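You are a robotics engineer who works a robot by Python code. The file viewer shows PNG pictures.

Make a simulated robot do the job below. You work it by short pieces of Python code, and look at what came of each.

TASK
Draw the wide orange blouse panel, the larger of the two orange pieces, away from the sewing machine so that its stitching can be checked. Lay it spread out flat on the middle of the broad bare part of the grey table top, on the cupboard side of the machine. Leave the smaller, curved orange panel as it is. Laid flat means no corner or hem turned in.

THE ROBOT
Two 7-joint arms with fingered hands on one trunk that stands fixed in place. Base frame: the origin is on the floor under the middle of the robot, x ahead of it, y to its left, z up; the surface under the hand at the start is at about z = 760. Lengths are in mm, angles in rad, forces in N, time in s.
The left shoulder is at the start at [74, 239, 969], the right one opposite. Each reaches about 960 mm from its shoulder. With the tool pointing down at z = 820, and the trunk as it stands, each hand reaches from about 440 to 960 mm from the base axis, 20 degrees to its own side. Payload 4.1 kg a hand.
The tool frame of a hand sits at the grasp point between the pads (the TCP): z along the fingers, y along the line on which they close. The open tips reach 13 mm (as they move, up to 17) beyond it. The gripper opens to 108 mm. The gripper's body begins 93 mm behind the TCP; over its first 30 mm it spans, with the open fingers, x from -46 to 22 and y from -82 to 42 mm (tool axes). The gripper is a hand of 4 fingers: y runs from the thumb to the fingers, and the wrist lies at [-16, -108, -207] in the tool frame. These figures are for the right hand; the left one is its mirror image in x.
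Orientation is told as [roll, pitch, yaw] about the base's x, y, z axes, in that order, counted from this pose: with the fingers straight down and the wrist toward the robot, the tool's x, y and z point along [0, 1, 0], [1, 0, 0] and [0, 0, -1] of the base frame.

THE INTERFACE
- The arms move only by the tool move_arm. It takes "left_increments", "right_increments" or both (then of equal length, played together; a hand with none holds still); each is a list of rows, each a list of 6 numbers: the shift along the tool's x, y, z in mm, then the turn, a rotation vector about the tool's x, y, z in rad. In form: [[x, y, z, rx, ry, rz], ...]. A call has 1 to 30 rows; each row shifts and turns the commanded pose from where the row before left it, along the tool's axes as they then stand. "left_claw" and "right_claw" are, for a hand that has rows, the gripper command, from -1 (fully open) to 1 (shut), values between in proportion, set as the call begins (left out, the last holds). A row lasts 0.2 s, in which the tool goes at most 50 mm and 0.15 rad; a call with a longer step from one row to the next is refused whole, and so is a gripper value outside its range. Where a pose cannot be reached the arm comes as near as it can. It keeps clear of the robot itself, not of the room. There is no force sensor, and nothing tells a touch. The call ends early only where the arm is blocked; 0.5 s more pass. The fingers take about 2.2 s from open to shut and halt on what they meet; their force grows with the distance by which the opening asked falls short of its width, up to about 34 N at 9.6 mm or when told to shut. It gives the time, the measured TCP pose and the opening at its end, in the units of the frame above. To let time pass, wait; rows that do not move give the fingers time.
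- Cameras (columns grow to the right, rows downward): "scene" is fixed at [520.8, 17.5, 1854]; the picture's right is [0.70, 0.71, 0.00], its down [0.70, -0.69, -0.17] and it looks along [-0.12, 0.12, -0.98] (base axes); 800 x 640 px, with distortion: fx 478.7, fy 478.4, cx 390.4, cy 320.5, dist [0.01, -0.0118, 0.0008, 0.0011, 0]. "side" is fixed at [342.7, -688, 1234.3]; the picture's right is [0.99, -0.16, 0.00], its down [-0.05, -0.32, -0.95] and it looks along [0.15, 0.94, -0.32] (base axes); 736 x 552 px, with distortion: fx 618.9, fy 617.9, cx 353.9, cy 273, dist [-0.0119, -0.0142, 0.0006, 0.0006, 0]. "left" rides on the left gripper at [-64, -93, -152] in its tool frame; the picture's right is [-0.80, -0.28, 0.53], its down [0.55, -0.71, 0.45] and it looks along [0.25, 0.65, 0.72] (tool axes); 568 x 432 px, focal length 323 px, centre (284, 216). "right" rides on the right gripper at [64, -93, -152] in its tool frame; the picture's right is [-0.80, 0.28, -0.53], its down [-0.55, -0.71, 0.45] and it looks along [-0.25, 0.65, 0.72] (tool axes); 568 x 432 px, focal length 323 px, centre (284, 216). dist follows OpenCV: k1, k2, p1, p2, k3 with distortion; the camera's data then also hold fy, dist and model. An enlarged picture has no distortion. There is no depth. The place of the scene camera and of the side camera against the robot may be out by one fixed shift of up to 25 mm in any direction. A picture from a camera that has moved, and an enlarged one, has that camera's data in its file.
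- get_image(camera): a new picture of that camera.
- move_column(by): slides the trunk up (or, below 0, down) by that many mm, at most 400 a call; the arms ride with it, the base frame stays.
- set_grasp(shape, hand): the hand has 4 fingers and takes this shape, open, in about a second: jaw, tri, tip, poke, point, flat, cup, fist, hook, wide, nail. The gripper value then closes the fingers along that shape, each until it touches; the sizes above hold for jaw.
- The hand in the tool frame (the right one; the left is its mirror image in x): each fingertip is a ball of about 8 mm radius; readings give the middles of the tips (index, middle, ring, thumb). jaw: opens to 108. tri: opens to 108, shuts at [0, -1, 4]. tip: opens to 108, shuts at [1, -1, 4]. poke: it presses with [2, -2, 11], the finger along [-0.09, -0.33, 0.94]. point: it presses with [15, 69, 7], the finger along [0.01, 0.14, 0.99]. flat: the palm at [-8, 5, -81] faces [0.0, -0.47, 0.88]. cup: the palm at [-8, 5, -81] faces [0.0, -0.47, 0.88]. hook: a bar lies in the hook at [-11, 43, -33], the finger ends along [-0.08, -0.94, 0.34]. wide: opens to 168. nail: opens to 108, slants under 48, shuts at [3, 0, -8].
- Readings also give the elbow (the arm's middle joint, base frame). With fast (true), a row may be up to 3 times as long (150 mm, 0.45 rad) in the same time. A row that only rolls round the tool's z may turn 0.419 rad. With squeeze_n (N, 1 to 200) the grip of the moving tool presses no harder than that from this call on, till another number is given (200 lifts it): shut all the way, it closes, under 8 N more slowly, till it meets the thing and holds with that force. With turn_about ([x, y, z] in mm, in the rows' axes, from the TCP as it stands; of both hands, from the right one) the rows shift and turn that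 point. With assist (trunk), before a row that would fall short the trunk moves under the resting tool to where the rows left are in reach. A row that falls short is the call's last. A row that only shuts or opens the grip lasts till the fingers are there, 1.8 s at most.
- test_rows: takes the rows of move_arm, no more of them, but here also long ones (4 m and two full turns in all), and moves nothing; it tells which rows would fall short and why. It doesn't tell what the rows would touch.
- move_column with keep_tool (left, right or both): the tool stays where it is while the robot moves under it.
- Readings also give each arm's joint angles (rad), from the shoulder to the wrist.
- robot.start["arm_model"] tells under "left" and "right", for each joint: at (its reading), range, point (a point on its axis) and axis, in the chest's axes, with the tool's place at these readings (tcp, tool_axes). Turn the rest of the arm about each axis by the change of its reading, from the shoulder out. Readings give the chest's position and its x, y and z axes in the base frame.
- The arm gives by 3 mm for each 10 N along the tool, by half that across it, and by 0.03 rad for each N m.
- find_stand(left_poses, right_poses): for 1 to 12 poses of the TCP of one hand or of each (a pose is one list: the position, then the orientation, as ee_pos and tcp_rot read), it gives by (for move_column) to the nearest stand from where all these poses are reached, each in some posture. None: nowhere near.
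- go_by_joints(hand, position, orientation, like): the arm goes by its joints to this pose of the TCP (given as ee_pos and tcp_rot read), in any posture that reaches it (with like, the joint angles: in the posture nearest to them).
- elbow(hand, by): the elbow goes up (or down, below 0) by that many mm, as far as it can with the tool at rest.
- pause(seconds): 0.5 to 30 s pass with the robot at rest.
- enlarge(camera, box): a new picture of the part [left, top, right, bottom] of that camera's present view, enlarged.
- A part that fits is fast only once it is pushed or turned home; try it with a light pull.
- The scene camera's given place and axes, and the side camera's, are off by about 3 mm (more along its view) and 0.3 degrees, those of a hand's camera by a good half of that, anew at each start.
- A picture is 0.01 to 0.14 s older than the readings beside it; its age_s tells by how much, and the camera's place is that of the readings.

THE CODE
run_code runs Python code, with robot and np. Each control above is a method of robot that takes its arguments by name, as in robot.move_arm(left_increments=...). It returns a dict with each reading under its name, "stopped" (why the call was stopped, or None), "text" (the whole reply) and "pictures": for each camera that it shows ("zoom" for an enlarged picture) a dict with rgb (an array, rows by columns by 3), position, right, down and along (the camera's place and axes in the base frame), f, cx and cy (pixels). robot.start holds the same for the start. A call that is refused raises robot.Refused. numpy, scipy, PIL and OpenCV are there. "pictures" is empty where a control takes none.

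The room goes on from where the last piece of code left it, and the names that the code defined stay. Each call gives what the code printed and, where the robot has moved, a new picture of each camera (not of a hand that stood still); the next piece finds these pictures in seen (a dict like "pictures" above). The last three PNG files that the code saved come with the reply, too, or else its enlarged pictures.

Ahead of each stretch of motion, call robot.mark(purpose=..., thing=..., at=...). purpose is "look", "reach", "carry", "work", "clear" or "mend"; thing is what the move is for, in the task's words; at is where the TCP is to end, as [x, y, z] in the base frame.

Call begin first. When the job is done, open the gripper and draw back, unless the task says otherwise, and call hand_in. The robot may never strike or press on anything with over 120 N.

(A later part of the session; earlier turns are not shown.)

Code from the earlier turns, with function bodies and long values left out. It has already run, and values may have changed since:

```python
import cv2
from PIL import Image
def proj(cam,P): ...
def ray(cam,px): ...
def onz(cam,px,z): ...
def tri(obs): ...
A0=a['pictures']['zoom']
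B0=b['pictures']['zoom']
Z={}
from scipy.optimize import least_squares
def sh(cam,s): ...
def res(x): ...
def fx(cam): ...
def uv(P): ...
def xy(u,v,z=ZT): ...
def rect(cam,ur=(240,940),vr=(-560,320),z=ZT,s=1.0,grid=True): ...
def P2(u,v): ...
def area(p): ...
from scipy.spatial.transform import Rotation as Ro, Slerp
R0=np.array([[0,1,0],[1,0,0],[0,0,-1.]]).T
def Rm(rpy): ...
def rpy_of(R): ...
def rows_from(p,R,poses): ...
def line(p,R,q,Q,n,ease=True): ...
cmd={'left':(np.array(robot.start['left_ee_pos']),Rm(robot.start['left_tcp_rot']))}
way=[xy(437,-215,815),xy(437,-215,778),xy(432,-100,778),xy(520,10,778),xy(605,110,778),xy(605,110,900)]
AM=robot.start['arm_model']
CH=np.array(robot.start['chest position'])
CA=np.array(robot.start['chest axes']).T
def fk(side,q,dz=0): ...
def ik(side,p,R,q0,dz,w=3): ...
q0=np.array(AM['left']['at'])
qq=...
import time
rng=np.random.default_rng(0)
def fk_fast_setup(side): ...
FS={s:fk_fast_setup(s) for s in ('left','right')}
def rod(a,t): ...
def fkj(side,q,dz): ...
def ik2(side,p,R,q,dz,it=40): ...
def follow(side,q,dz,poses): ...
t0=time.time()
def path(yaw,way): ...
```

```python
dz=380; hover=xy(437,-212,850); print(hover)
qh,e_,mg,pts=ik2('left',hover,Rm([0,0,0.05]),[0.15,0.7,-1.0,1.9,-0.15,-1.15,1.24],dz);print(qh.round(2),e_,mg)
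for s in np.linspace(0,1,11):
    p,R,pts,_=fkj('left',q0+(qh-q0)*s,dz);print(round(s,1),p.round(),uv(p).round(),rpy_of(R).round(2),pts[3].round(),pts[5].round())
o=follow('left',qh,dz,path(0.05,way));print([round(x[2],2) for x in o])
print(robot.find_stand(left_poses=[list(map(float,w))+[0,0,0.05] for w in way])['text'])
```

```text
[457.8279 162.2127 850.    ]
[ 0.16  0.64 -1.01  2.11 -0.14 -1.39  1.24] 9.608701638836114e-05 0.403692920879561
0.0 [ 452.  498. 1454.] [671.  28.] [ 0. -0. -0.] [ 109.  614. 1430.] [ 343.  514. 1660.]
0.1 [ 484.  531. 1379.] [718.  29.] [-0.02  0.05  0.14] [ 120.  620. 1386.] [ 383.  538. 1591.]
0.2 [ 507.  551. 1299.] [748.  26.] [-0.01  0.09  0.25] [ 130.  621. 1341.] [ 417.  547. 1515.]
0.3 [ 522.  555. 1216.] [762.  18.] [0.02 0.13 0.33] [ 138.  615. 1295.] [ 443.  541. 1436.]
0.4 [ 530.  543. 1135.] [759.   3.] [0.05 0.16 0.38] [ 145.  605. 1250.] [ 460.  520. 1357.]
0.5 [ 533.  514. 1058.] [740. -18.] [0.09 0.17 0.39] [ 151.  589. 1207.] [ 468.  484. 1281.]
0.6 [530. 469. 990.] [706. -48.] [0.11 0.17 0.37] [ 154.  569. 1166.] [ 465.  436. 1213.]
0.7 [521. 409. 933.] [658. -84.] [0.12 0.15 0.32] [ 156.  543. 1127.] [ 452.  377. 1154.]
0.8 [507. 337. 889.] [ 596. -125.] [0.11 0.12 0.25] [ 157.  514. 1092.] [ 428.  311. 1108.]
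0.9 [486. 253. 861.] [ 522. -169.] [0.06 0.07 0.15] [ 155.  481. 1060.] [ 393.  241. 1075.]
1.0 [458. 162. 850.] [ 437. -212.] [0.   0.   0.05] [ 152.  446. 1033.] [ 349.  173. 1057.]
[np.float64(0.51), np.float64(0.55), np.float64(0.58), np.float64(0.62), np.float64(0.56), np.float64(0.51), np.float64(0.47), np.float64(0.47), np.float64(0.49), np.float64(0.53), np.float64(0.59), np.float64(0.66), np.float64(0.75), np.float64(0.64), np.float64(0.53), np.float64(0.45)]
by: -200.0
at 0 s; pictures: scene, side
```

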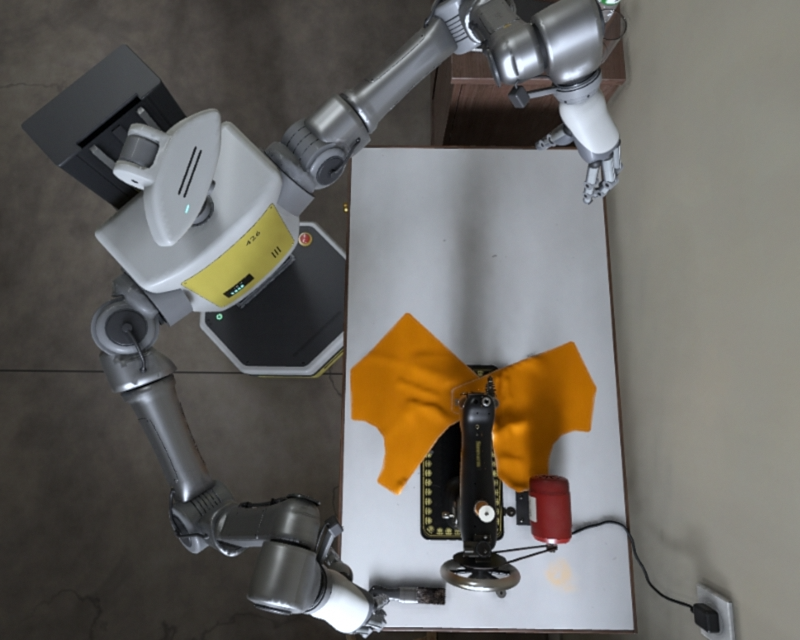

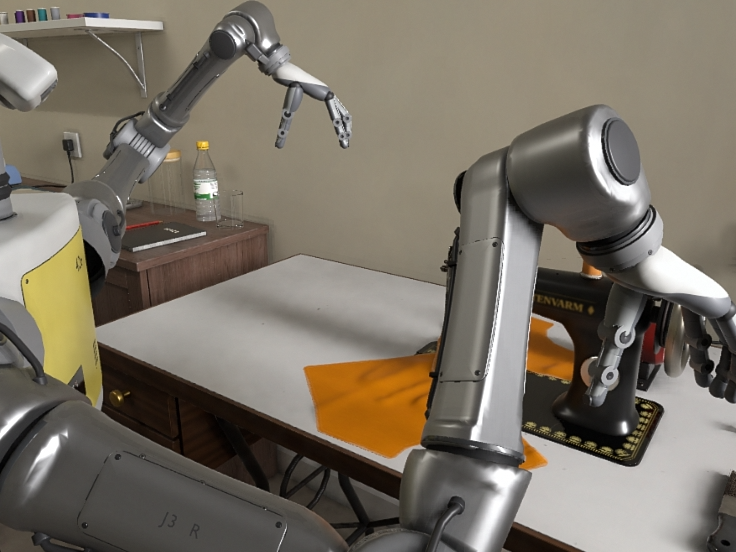

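```python
robot.mark(purpose='reach',thing='wide orange blouse panel',at=[458,162,778])
r1=robot.move_column(by=380);print(r1['text'])
r2=robot.go_by_joints(hand='left',position=[float(x) for x in hover],orientation=[0,0,0.05],like=[float(x) for x in qh]);print(r2['text'])
```

```text
t: 5.3
left_ee_pos: [455.3, 498.5, 1450.9]
left_tcp_rot: [-0.003, 0.001, 0.001]
left_finger_gap: 107.7
left_shape: jaw
left_fingertips: [[-8.7, 61.4, 4.0], [10.1, 61.2, 4.3], [28.0, 62.5, 0.0], [7.2, -61.5, 2.2]]
left_joint angles: [0.195, 1.731, 0.637, 2.012, 1.749, -1.679, 0.581]
left_elbow: [106.8, 611.6, 1430.0]
right_ee_pos: [697.3, -236.7, 1312.0]
right_tcp_rot: [-0.002, 0.002, -0.002]
right_finger_gap: 107.6
right_shape: jaw
right_fingertips: [[8.8, 60.5, 4.3], [-9.9, 61.8, 4.3], [-28.1, 61.5, 0.0], [-7.2, -61.2, 2.4]]
right_joint angles: [1.073, 0.618, -0.267, 1.843, 0.709, -2.021, 0.696]
right_elbow: [425.4, -387.2, 1246.9]
trunk travel left (down, up): [-855.0, 85.0]
chest position: [5.2, 0.6, 1344.4]
chest axes: [[1.0, 0.0, -0.0037], [0.0, 1.0, -0.0011], [0.0037, 0.0011, 1.0]]
t: 8.8
left_ee_pos: [459.3, 161.2, 850.9]
left_tcp_rot: [0.0, 0.004, 0.049]
left_finger_gap: 107.6
left_shape: jaw
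left_fingertips: [[-8.7, 61.4, 4.0], [10.1, 61.2, 4.3], [28.0, 62.5, 0.0], [7.2, -61.5, 2.2]]
left_joint angles: [0.162, 0.646, -1.011, 2.119, -0.14, -1.388, 1.241]
left_elbow: [151.2, 445.1, 1032.5]
right_ee_pos: [696.7, -238.1, 1311.0]
right_tcp_rot: [-0.002, 0.002, -0.002]
right_finger_gap: 107.6
right_shape: jaw
right_fingertips: [[8.8, 60.5, 4.3], [-9.9, 61.8, 4.3], [-28.1, 61.5, 0.0], [-7.2, -61.2, 2.4]]
right_joint angles: [1.068, 0.616, -0.269, 1.847, 0.705, -2.019, 0.696]
right_elbow: [428.3, -389.3, 1248.8]
trunk travel left (down, up): [-855.0, 85.0]
chest position: [5.0, 0.4, 1348.8]
chest axes: [[1.0, 0.0, -0.0036], [0.0, 1.0, 0.0], [0.0036, 0.0, 1.0]]
at 9 s; pictures: scene, right, left, side
```

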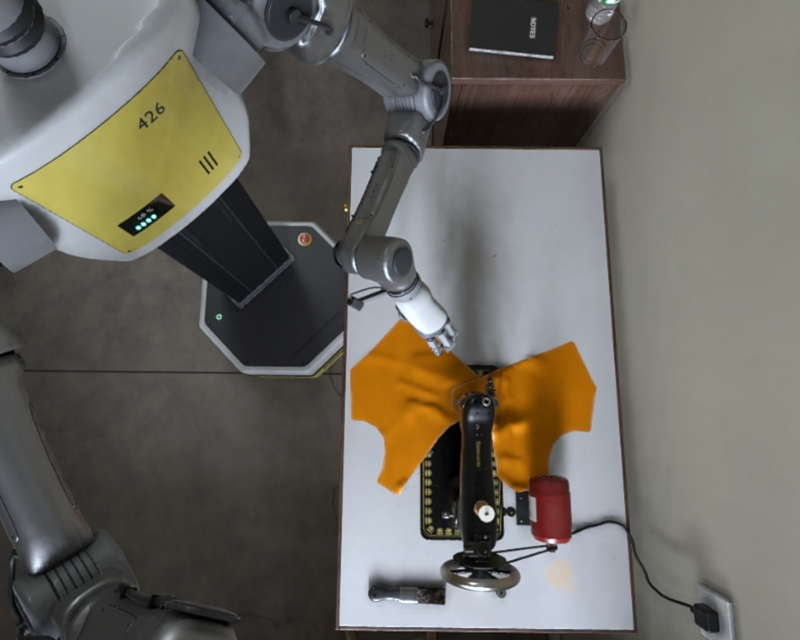

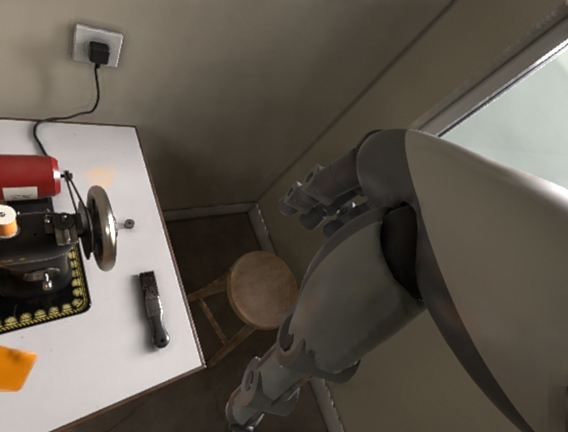

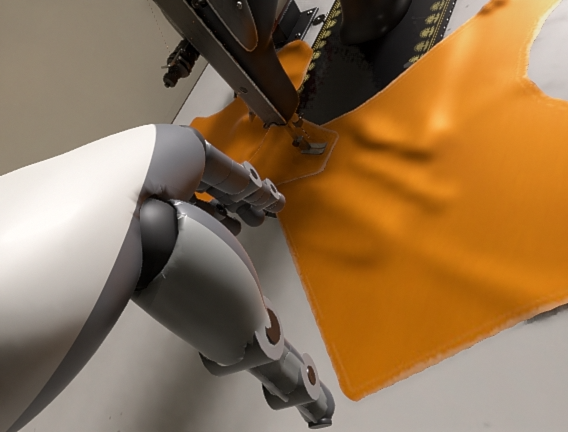

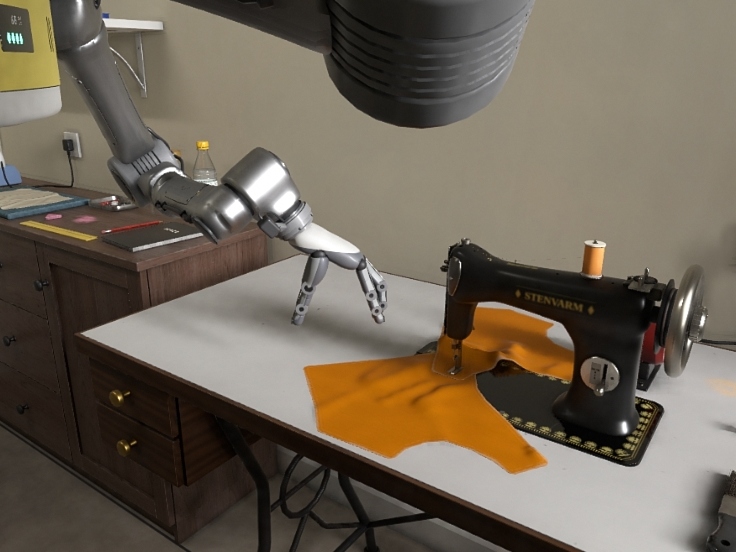

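```python
S1=dict(seen)
Z['sf']=robot.enlarge(camera='side',box=[410,310,530,400])['pictures']['zoom']
Z['lf']=robot.enlarge(camera='left',box=[255,100,355,176])['pictures']['zoom']
Z['sw']=robot.enlarge(camera='side',box=[280,270,600,510])['pictures']['zoom']
```

```text
at 9 s; pictures: 027_zoom.png, 028_zoom.png, 029_zoom.png
```

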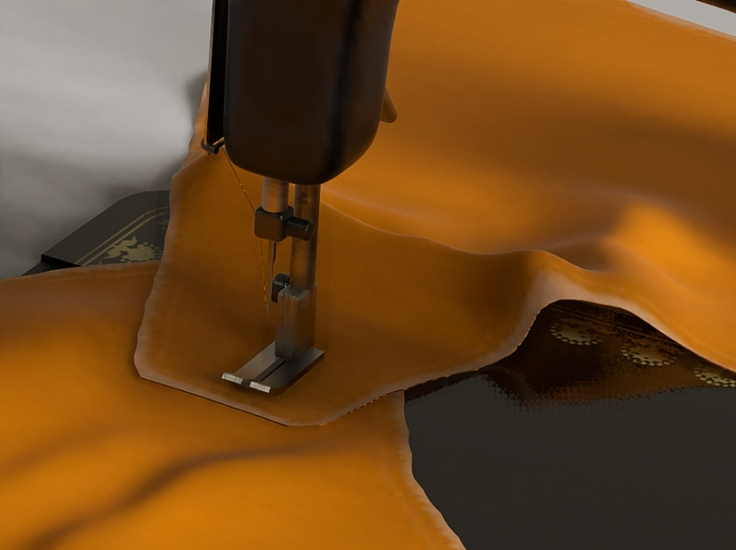

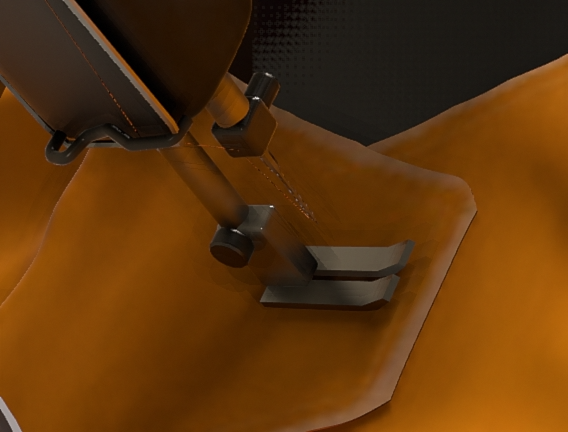

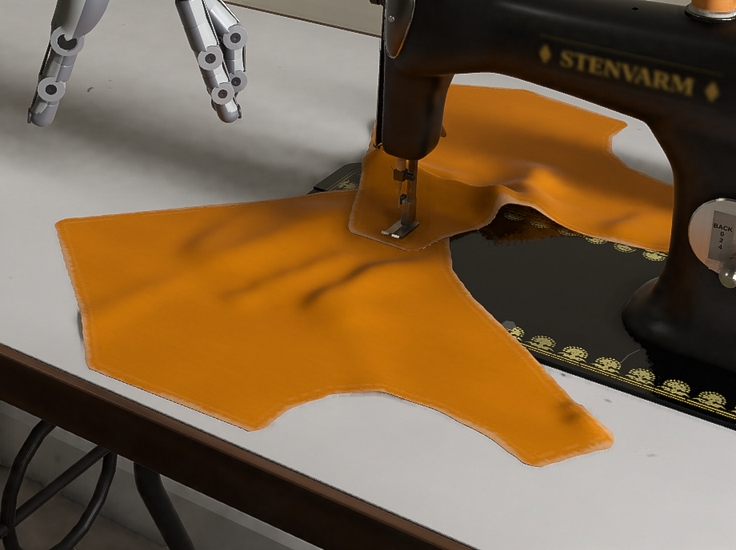

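```python
def T(*o):
    P,e=tri(o);print(P.round(1),uv(P).round(1),e);return P
sf=fx(Z['sf']);sw=fx(Z['sw']);lf=Z['lf']
print('toe');T((sf,(222,375)),(lf,(400,278)));T((sf,(271,388)),(lf,(414,241)))
print('heel');T((sf,(324,355)),(lf,(284,249))) 
print('tipcloth');T((sf,(138,376)),(lf,(391,401)));T((sf,(290,425)),(lf,(476,210)))
print('bed crossing');T((sf,(404,391)),(lf,(367,146)))
print('corner');T((sw,(56,222)),(S1['left'],(352,401)));T((sw,(56,222)),(fx(A0),(207,51)),(S1['left'],(352,401)))
T((sw,(253,430)),(fx(A0),(48,357)))
print(onz(S1['left'],[(352,401),(277,215),(315,310)],764).round(1),uv(onz(S1['left'],[(352,401),(277,215),(315,310)],764)).round())
```

```text
toe
[618.6 115.6 772.9] [ 516.7 -359.2] [array([-3.4,  4.1]), array([-5. , -5.3])]
[629.2 110.7 770.1] [ 520.7 -370.2] [array([-5.8,  7.3]), array([-8.5, -9.1])]
heel
[651.3 133.2 766.6] [ 552.3 -370.1] [array([-3.4,  4.6]), array([-5.1, -5.2])]
tipcloth
[600.3 127.9 767.3] [ 512.7 -337.5] [array([-5.1,  5.7]), array([-7.2, -7.8])]
[630.5  98.4 766.5] [ 512.9 -379.7] [array([-5.5,  6.7]), array([-7.7, -8.3])]
bed crossing
[663.8 109.8 766.7] [ 544.3 -395.4] [array([-5.5,  7.6]), array([-8.2, -8.5])]
corner
[405.9 180.9 764.7] [ 413.9 -161.9] [array([-2.8,  0.6]), array([-1.3, -3. ])]
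[406.  183.1 763.2] [ 415.5 -160.5] [array([-2.8,  1. ]), array([-1. ,  1.4]), array([-3.2, -2. ])]
[490.6 -72.  765.1] [ 293.3 -399.8] [array([-2.2, -0.1]), array([0.7, 1.3])]
[[404.1 181.1 764. ]
 [584.2 192.  764. ]
 [473.4 185.5 764. ]] [[ 413. -161.]
 [ 547. -281.]
 [ 465. -207.]]
at 9 s; pictures: none, as the robot has not moved
```

```python
def bright(z,name,g=0.6):
    im=(255*(z['rgb']/255.)**g).astype(np.uint8);Image.fromarray(im).save(name)
z1=robot.enlarge(camera='side',box=[432,352,480,388])['pictures']['zoom'];bright(z1,'a.png')
z2=robot.enlarge(camera='left',box=[286,130,338,170])['pictures']['zoom'];bright(z2,'b.png')
z3=robot.enlarge(camera='left',box=[150,0,400,190])['pictures']['zoom'];bright(z3,'c.png')
```

```text
at 9 s; pictures: a.png, b.png, c.png
```

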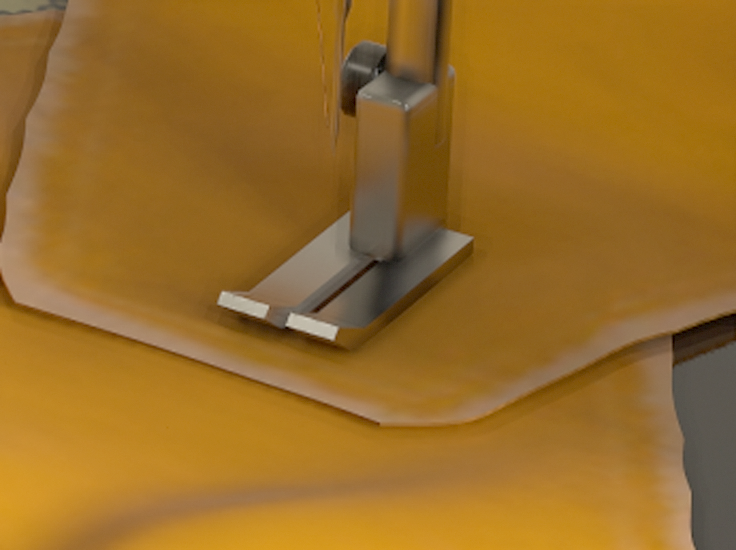

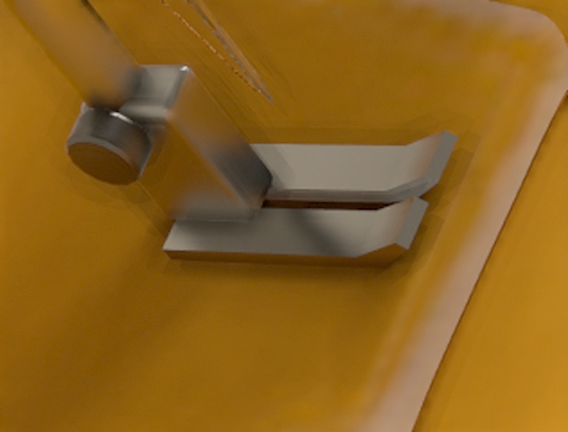

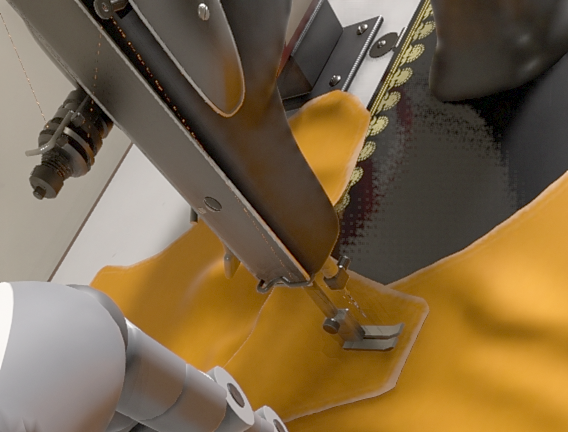

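```python
zz=fx(z1)
T((zz,(221,291)),(z2,(396,243)));T((zz,(339,326)),(z2,(446,131)));T((zz,(218,304)),(z2,(409,249)));T((zz,(270,306)),(z2,(416,196)))
print('bend bottom'); T((zz,(352,348)),(z2,(432,175)))
print('heel top');T((zz,(356,209)),(z2,(163,248)))
print('cloth');T((zz,(14,302)),(lf,(391,401)));T((zz,(381,424)),(lf,(476,210)))
```

```text
[620.2 120.4 770.4] [ 521.3 -356.9] [array([-11.8,  14.3]), array([-13.1, -13.9])]
[629.5 111.2 770.4] [ 521.3 -370. ] [array([-12.3,  15.4]), array([-13.7, -14.5])]
[619.7 119.7 769.3] [ 520.4 -357.1] [array([-12.1,  14.5]), array([-13.3, -14.2])]
[624.1 116.7 770.4] [ 521.4 -362.4] [array([-11.7,  14.3]), array([-13. , -13.8])]
bend bottom
[632.  115.  765.2] [ 525.7 -369.1] [array([-16. ,  19.8]), array([-17.5, -18.7])]
heel top
[641.6 141.7 767.4] [ 551.5 -357.3] [array([-8.4, 11. ]), array([-9.6, -9.8])]
cloth
[600.9 128.  766.8] [ 513.1 -337.9] [array([-13. ,  14.6]), array([-7.4, -8. ])]
[630.   98.4 766.5] [ 512.5 -379.4] [array([-11.6,  14.1]), array([-6.5, -7. ])]
at 9 s; pictures: none, as the robot has not moved
```

```python
cmd['left']=(hover.copy(),Rm([0,0,0.05]))
def show(r):
    p=np.array(r['left_ee_pos']);R=Rm(r['left_tcp_rot']);tips=p+np.array(r['left_fingertips'])@R.T
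    print('t',r['t'],'stopped',r['stopped'],'pos',p,'uv',uv(p).round(1),'rot',r['left_tcp_rot'],'gap',r['left_finger_gap'],'err',(p-cmd['left'][0]).round(1))
    print(' tips tool',r['left_fingertips']);print(' tips uvz',np.c_[uv(tips),tips[:,2]].round(1).tolist(),'chest',r['chest position'],r['left_joint angles'])
def go(poses,**kw):
    rows=rows_from(*cmd['left'],poses)
    r=robot.move_arm(left_increments=rows,**kw);cmd['left']=(np.array(poses[-1][0],float),poses[-1][1]);show(r);return r
robot.mark(purpose='reach',thing='wide orange blouse panel',at=[float(x) for x in xy(437,-219,778).round()])
r=go(line(*cmd['left'],xy(437,-219,788),Rm([0,0,0.05]),6),left_claw=-0.15)
```

```text
t 10.4 stopped None pos [463.4 156.9 787.4] uv [ 437.1 -219.7] rot [0.0, 0.005, 0.051] gap 61.4 err [ 0.6 -0.4 -0.6]
 tips tool [[-9.1, 38.7, 4.0], [9.7, 39.2, 4.5], [26.4, 39.1, 0.9], [4.4, -37.8, 3.1]]
 tips uvz [[459.5, -252.5, 783.2], [472.6, -239.0, 782.7], [483.8, -226.6, 786.3], [412.2, -190.9, 784.5]] chest [4.9, 0.4, 1348.6] [0.148, 0.604, -1.047, 1.927, -0.201, -1.232, 1.292]
at 10 s; pictures: scene, left, side
```

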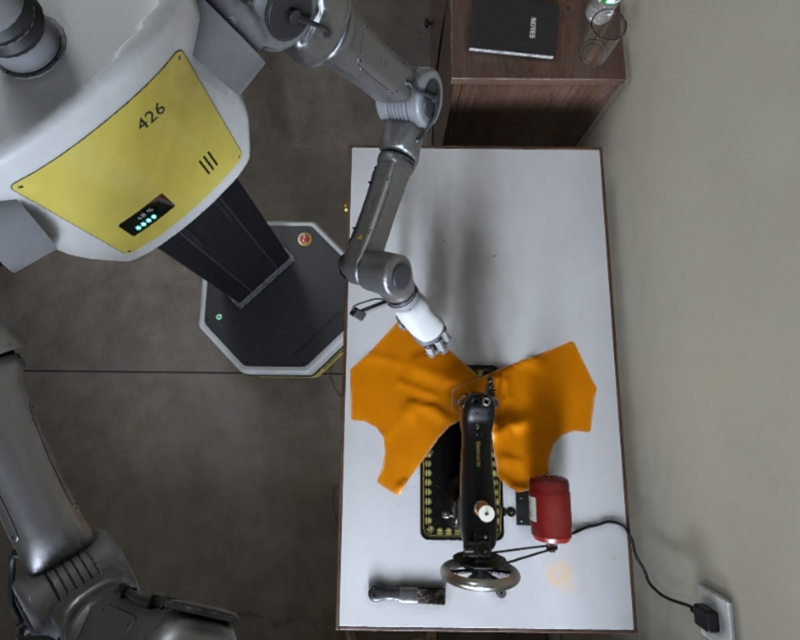

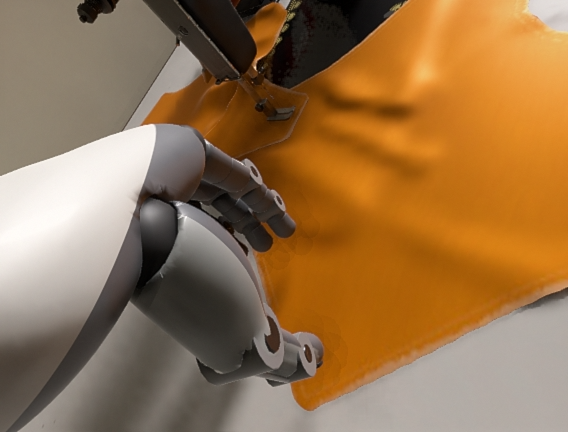

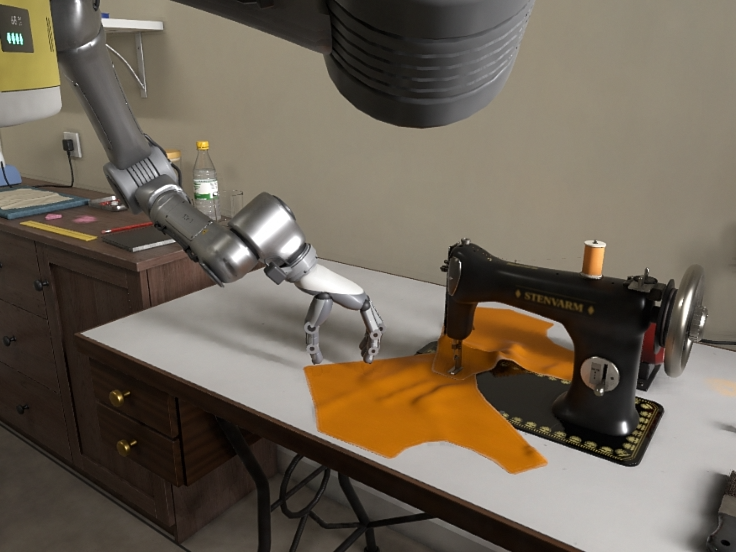

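```python
r=go(line(*cmd['left'],xy(437,-219,773.5),Rm([0,0,0.05]),4))
z=robot.enlarge(camera='side',box=[290,320,410,410])
```

```text
t 11.5 stopped None pos [461.8 156.8 774.1] uv [ 435.9 -218.6] rot [0.0, 0.004, 0.049] gap 61.7 err [-1.  -0.5  0.6]
 tips tool [[-9.1, 38.7, 4.0], [9.7, 39.2, 4.5], [26.4, 39.1, 0.9], [4.4, -37.8, 3.1]]
 tips uvz [[458.3, -251.5, 769.9], [471.4, -238.0, 769.4], [482.6, -225.7, 773.0], [411.1, -189.8, 771.2]] chest [4.9, 0.4, 1348.6] [0.14, 0.592, -1.051, 1.883, -0.22, -1.196, 1.3]
at 12 s; pictures: scene, left, side, 036_zoom.png
```

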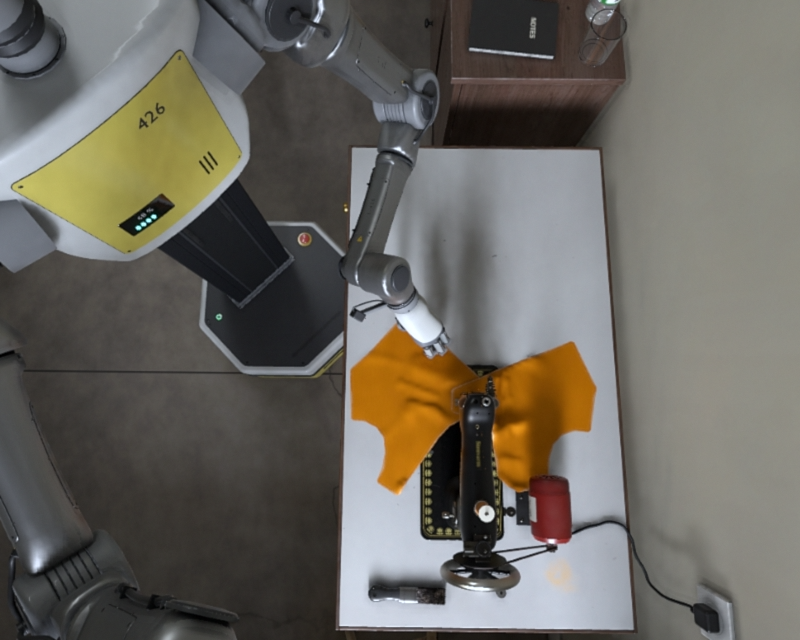

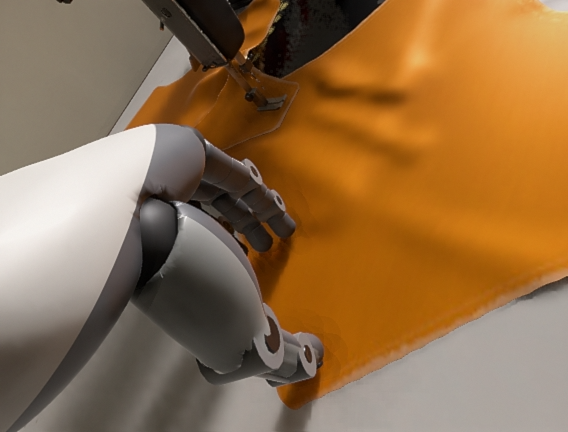

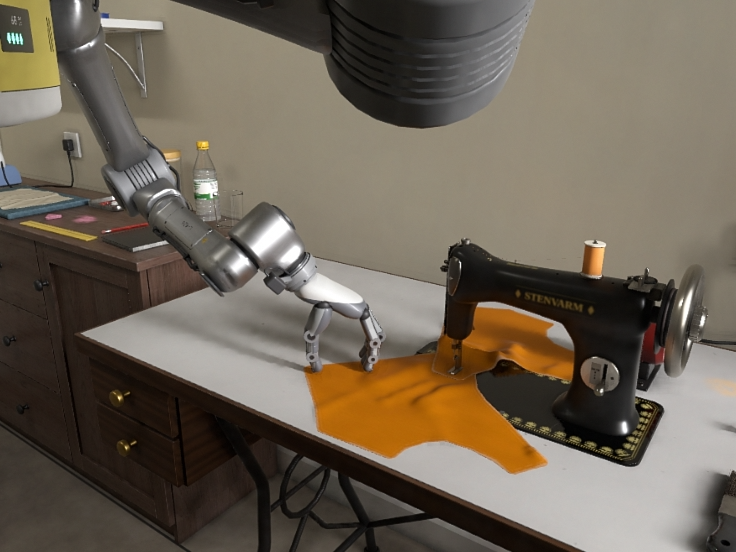

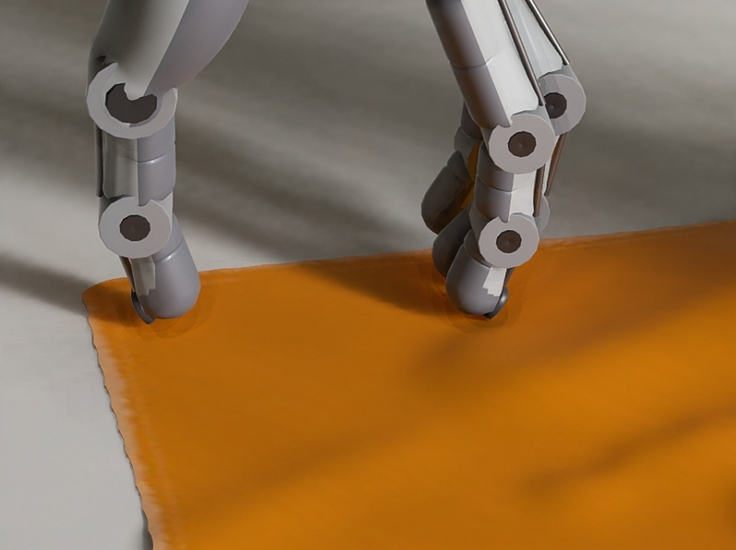

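```python
r=go(line(*cmd['left'],xy(437,-219,771),Rm([0,0,0.05]),2))
z=robot.enlarge(camera='side',box=[290,320,410,410])
```

```text
t 12.2 stopped None pos [463.5 157.3 773.3] uv [ 437.5 -219.5] rot [0.0, -0.001, 0.048] gap 61.7 err [0.7 0.  2.3]
 tips tool [[-9.1, 38.7, 4.0], [9.7, 39.2, 4.5], [26.4, 39.1, 0.9], [4.4, -37.8, 3.1]]
 tips uvz [[459.8, -252.4, 769.3], [472.9, -238.9, 768.8], [484.1, -226.6, 772.4], [412.7, -190.7, 770.2]] chest [4.5, 0.2, 1348.6] [0.138, 0.592, -1.049, 1.878, -0.225, -1.189, 1.302]
at 12 s; pictures: scene, side, 039_zoom.png
```

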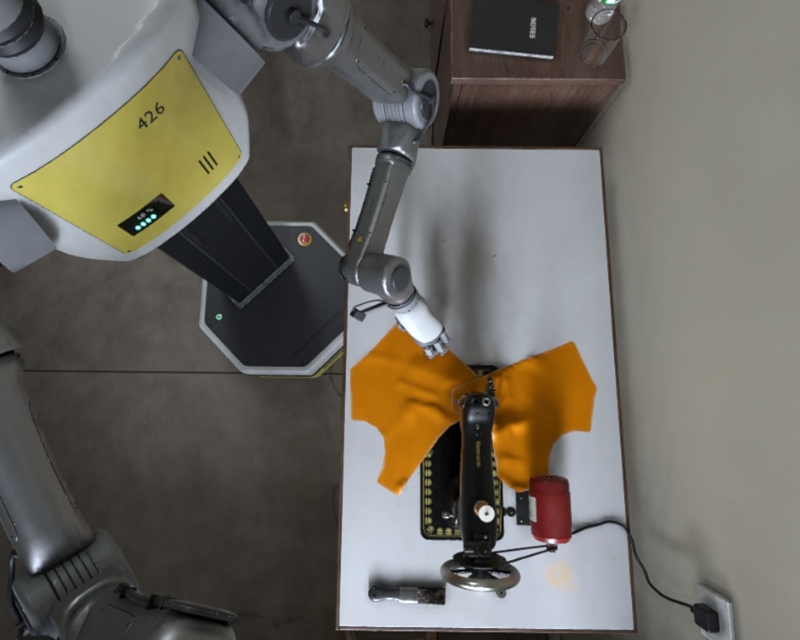

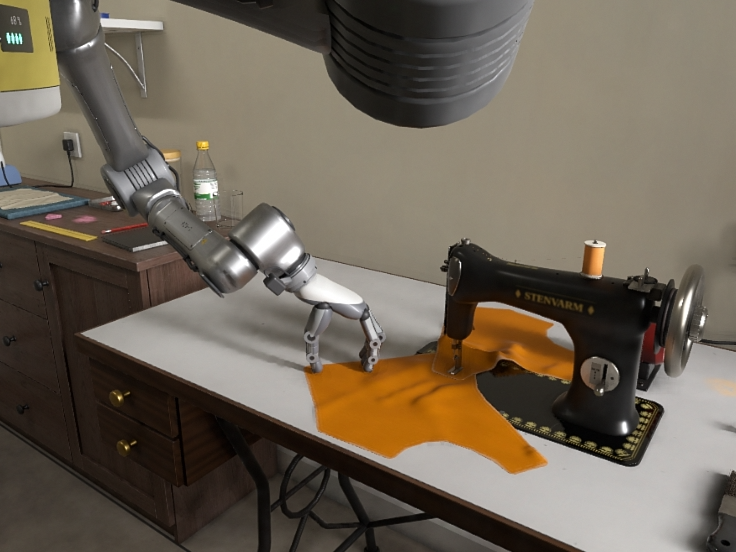

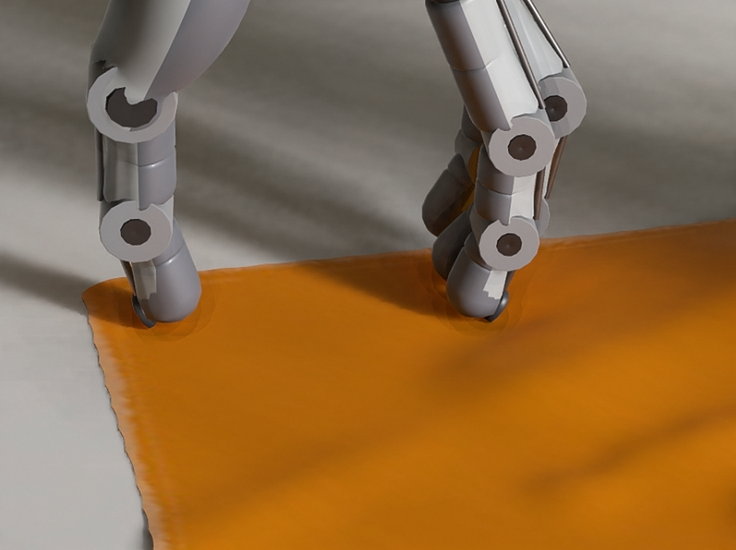

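```python
robot.mark(purpose='work',thing='wide orange blouse panel',at=[float(x) for x in xy(430,-105,773).round()])
RS=Rm([0,-0.012,0.05])
ps=[(xy(437,-218,770.7),RS)]+line(xy(437,-218,770.7),RS,xy(434,-194,770.7),RS,6)
r=go(ps)
def top(name='t.png',ur=(260,900),vr=(-600,270),s=1.1):
    z=robot.enlarge(camera='scene',box=[250,130,730,514])['pictures']['zoom']
    Image.fromarray(rect(fx(z),ur=ur,vr=vr,s=s)).save(name);return z
z=robot.enlarge(camera='side',box=[280,270,600,510])['pictures']['zoom'];Image.fromarray(z['rgb']).save('a.png')
z=robot.enlarge(camera='scene',box=[335,295,615,519])['pictures']['zoom']
Image.fromarray(rect(fx(z),ur=(260,880),vr=(-600,-120),s=1.8,z=766)).save('b.png')
```

```text
t 14.1 stopped None pos [444.1 171.4 772.2] uv [ 433.9 -195.8] rot [-0.002, -0.01, 0.049] gap 61.5 err [ 1.2 -1.3  1.5]
 tips tool [[-8.2, 38.3, 4.7], [9.7, 39.2, 4.5], [26.4, 39.1, 0.9], [4.4, -37.8, 3.1]]
 tips uvz [[456.6, -227.8, 767.9], [469.4, -215.2, 768.1], [480.6, -202.8, 771.6], [409.1, -167.0, 768.7]] chest [5.4, -0.4, 1347.7] [0.093, 0.637, -1.056, 1.922, -0.262, -1.171, 1.328]
at 14 s; pictures: scene, left, side, a.png, b.png
```

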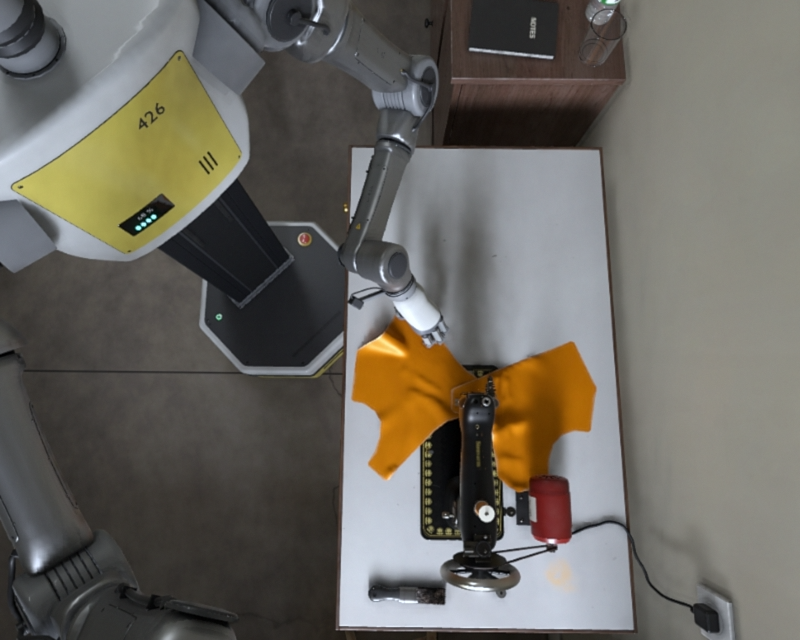

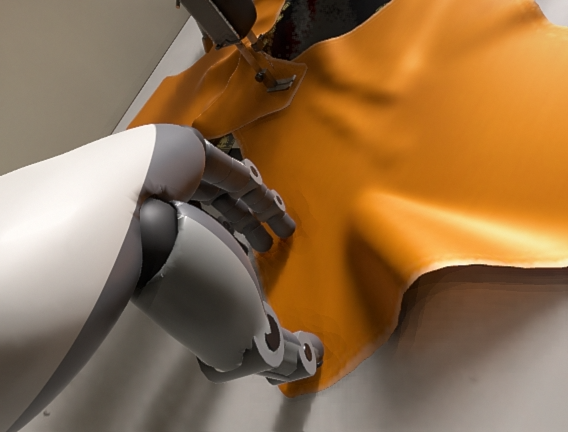

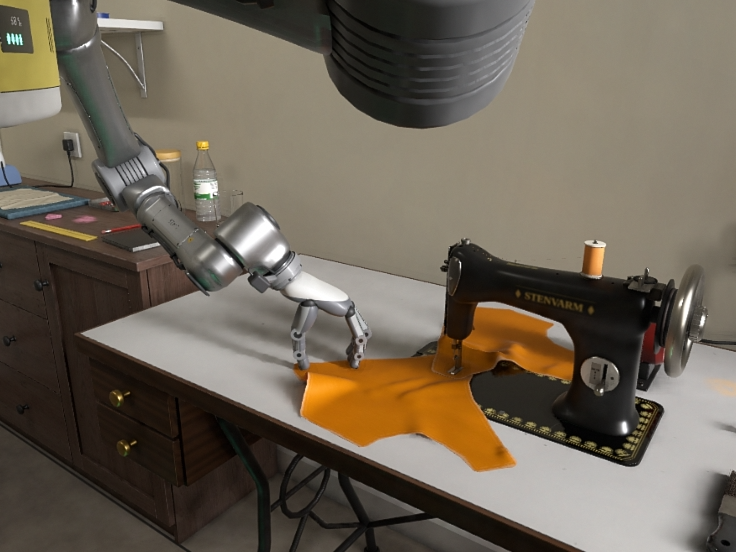

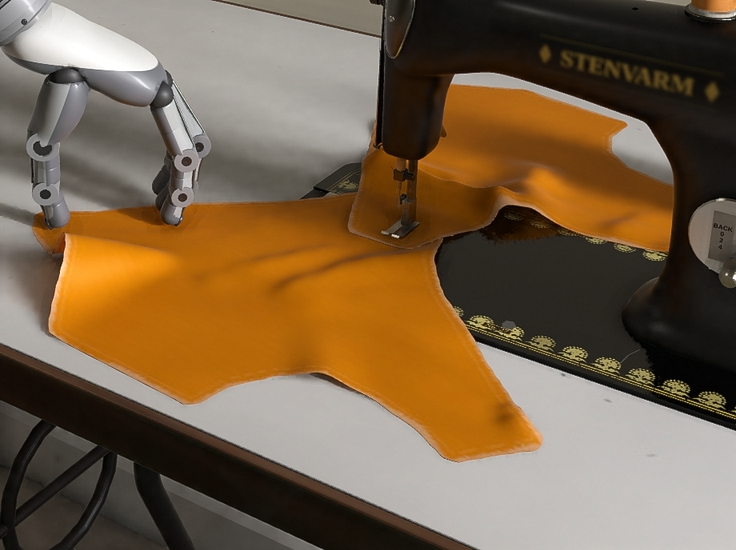

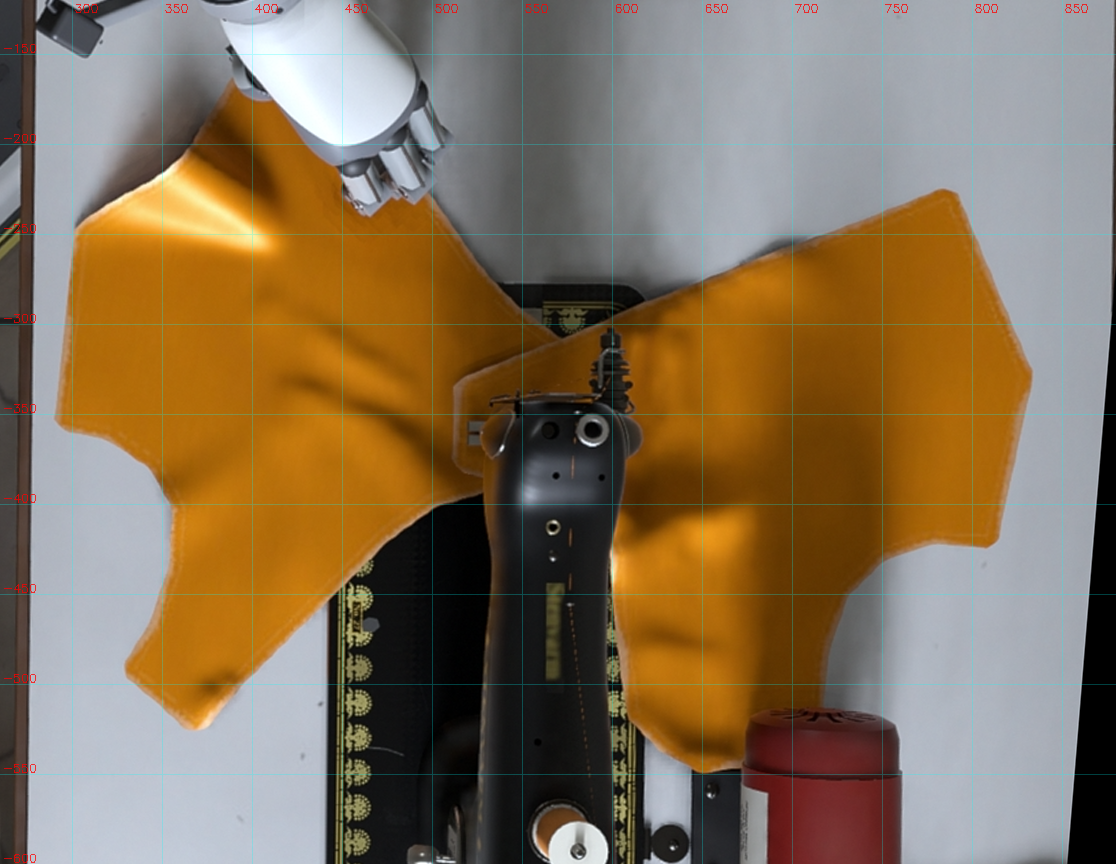

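```python
S2=dict(seen)
z=robot.enlarge(camera='side',box=[410,310,530,400])['pictures']['zoom'];Z['sf2']=z
im=np.vstack([Z['sf']['rgb'][150:],z['rgb'][150:]]);Image.fromarray((255*(im/255.)**0.65).astype(np.uint8)).save('a.png')
z=robot.enlarge(camera='left',box=[170,20,370,172])['pictures']['zoom'];Z['lf2']=z
Image.fromarray(cv2.resize((255*(z['rgb']/255.)**0.65).astype(np.uint8),None,fx=1.6,fy=1.6,interpolation=cv2.INTER_CUBIC)).save('b.png')
z=robot.enlarge(camera='scene',box=[430,350,530,430])['pictures']['zoom'];Z['b2']=z
im=np.hstack([B0['rgb'][:,:600],z['rgb'][:,:600]]);Image.fromarray((255*(im/255.)**0.65).astype(np.uint8)).save('c.png')
```

```text
at 14 s; pictures: a.png, b.png, c.png
```

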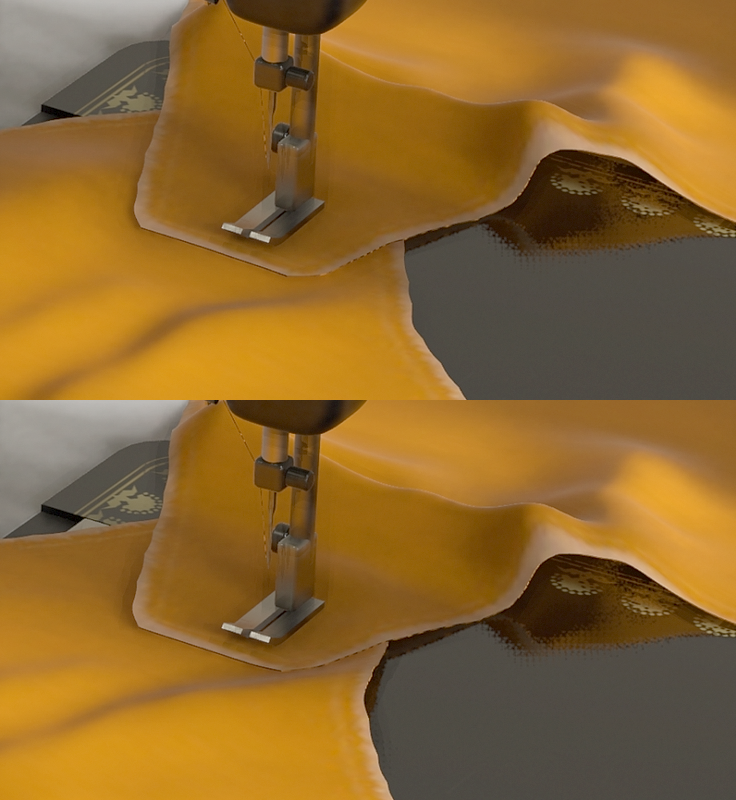

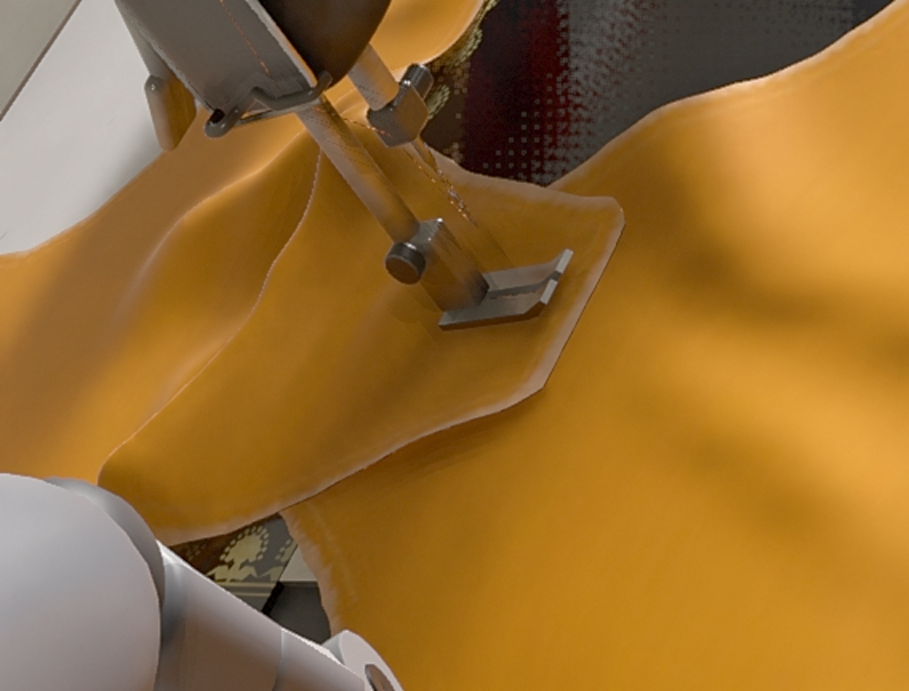

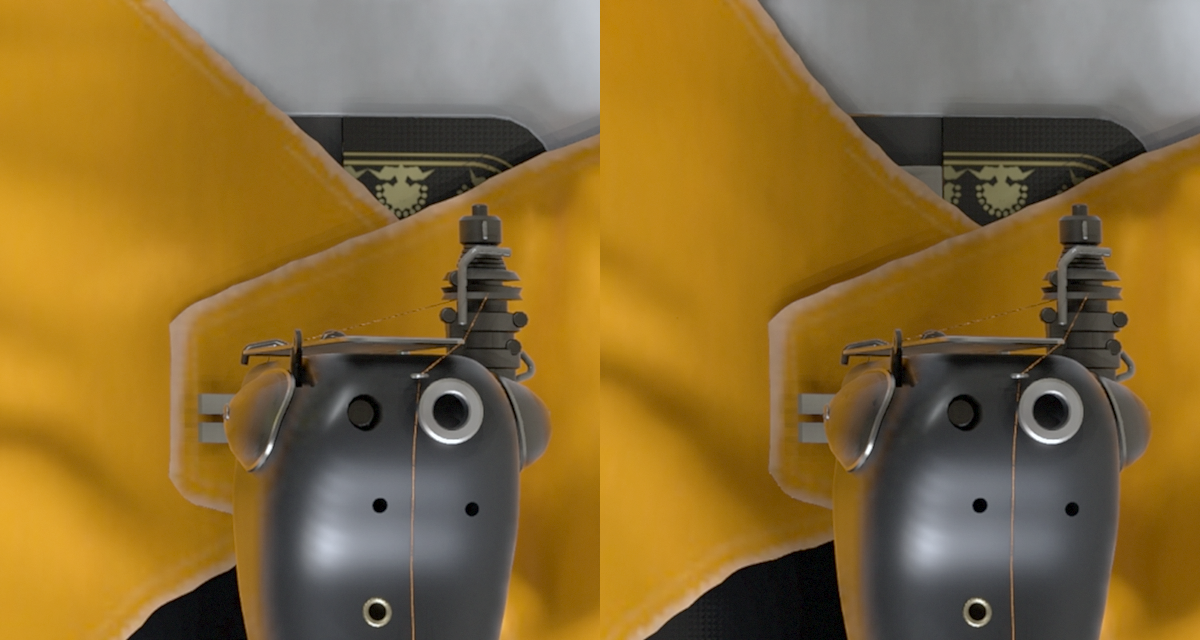

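```python
ZP=770.7
def pose_f(u,v,yaw,z=ZP):
    # pose such that the spot between index and middle tips is at (u,v)
    R=Rm([0,-0.012,yaw]);p=xy(u,v,0)-R@np.array([0,39,4.]);p[2]=z;return p,R
fp=uv(cmd['left'][0]+cmd['left'][1]@np.array([0,39,4.]));print(fp)
p,R=pose_f(fp[0]-13,fp[1]+27,-0.07)
r=go(line(*cmd['left'],p,R,8))
def views():
    z=robot.enlarge(camera='side',box=[240,260,580,515])['pictures']['zoom'];Image.fromarray(z['rgb']).save('a.png')
    z=robot.enlarge(camera='scene',box=[320,250,640,506])['pictures']['zoom']
    Image.fromarray(rect(fx(z),ur=(250,880),vr=(-580,-50),s=1.7,z=764)).save('b.png')
views()
```

```text
[ 462.78807705 -220.39625122]
t 16.2 stopped None pos [416.  187.6 773.9] uv [ 425.7 -164.4] rot [0.001, -0.016, -0.075] gap 43.9 err [1.4 0.5 3.2]
 tips tool [[-8.2, 29.0, 3.5], [9.9, 30.3, 3.3], [27.0, 25.7, 0.5], [2.0, -27.8, 2.6]]
 tips uvz [[438.3, -191.9, 770.9], [452.9, -181.1, 771.1], [462.9, -166.5, 773.8], [409.3, -141.9, 770.9]] chest [5.1, 0.1, 1347.7] [0.045, 0.728, -1.079, 1.974, -0.284, -1.065, 1.281]
at 17 s; pictures: scene, left, side, a.png, b.png
```

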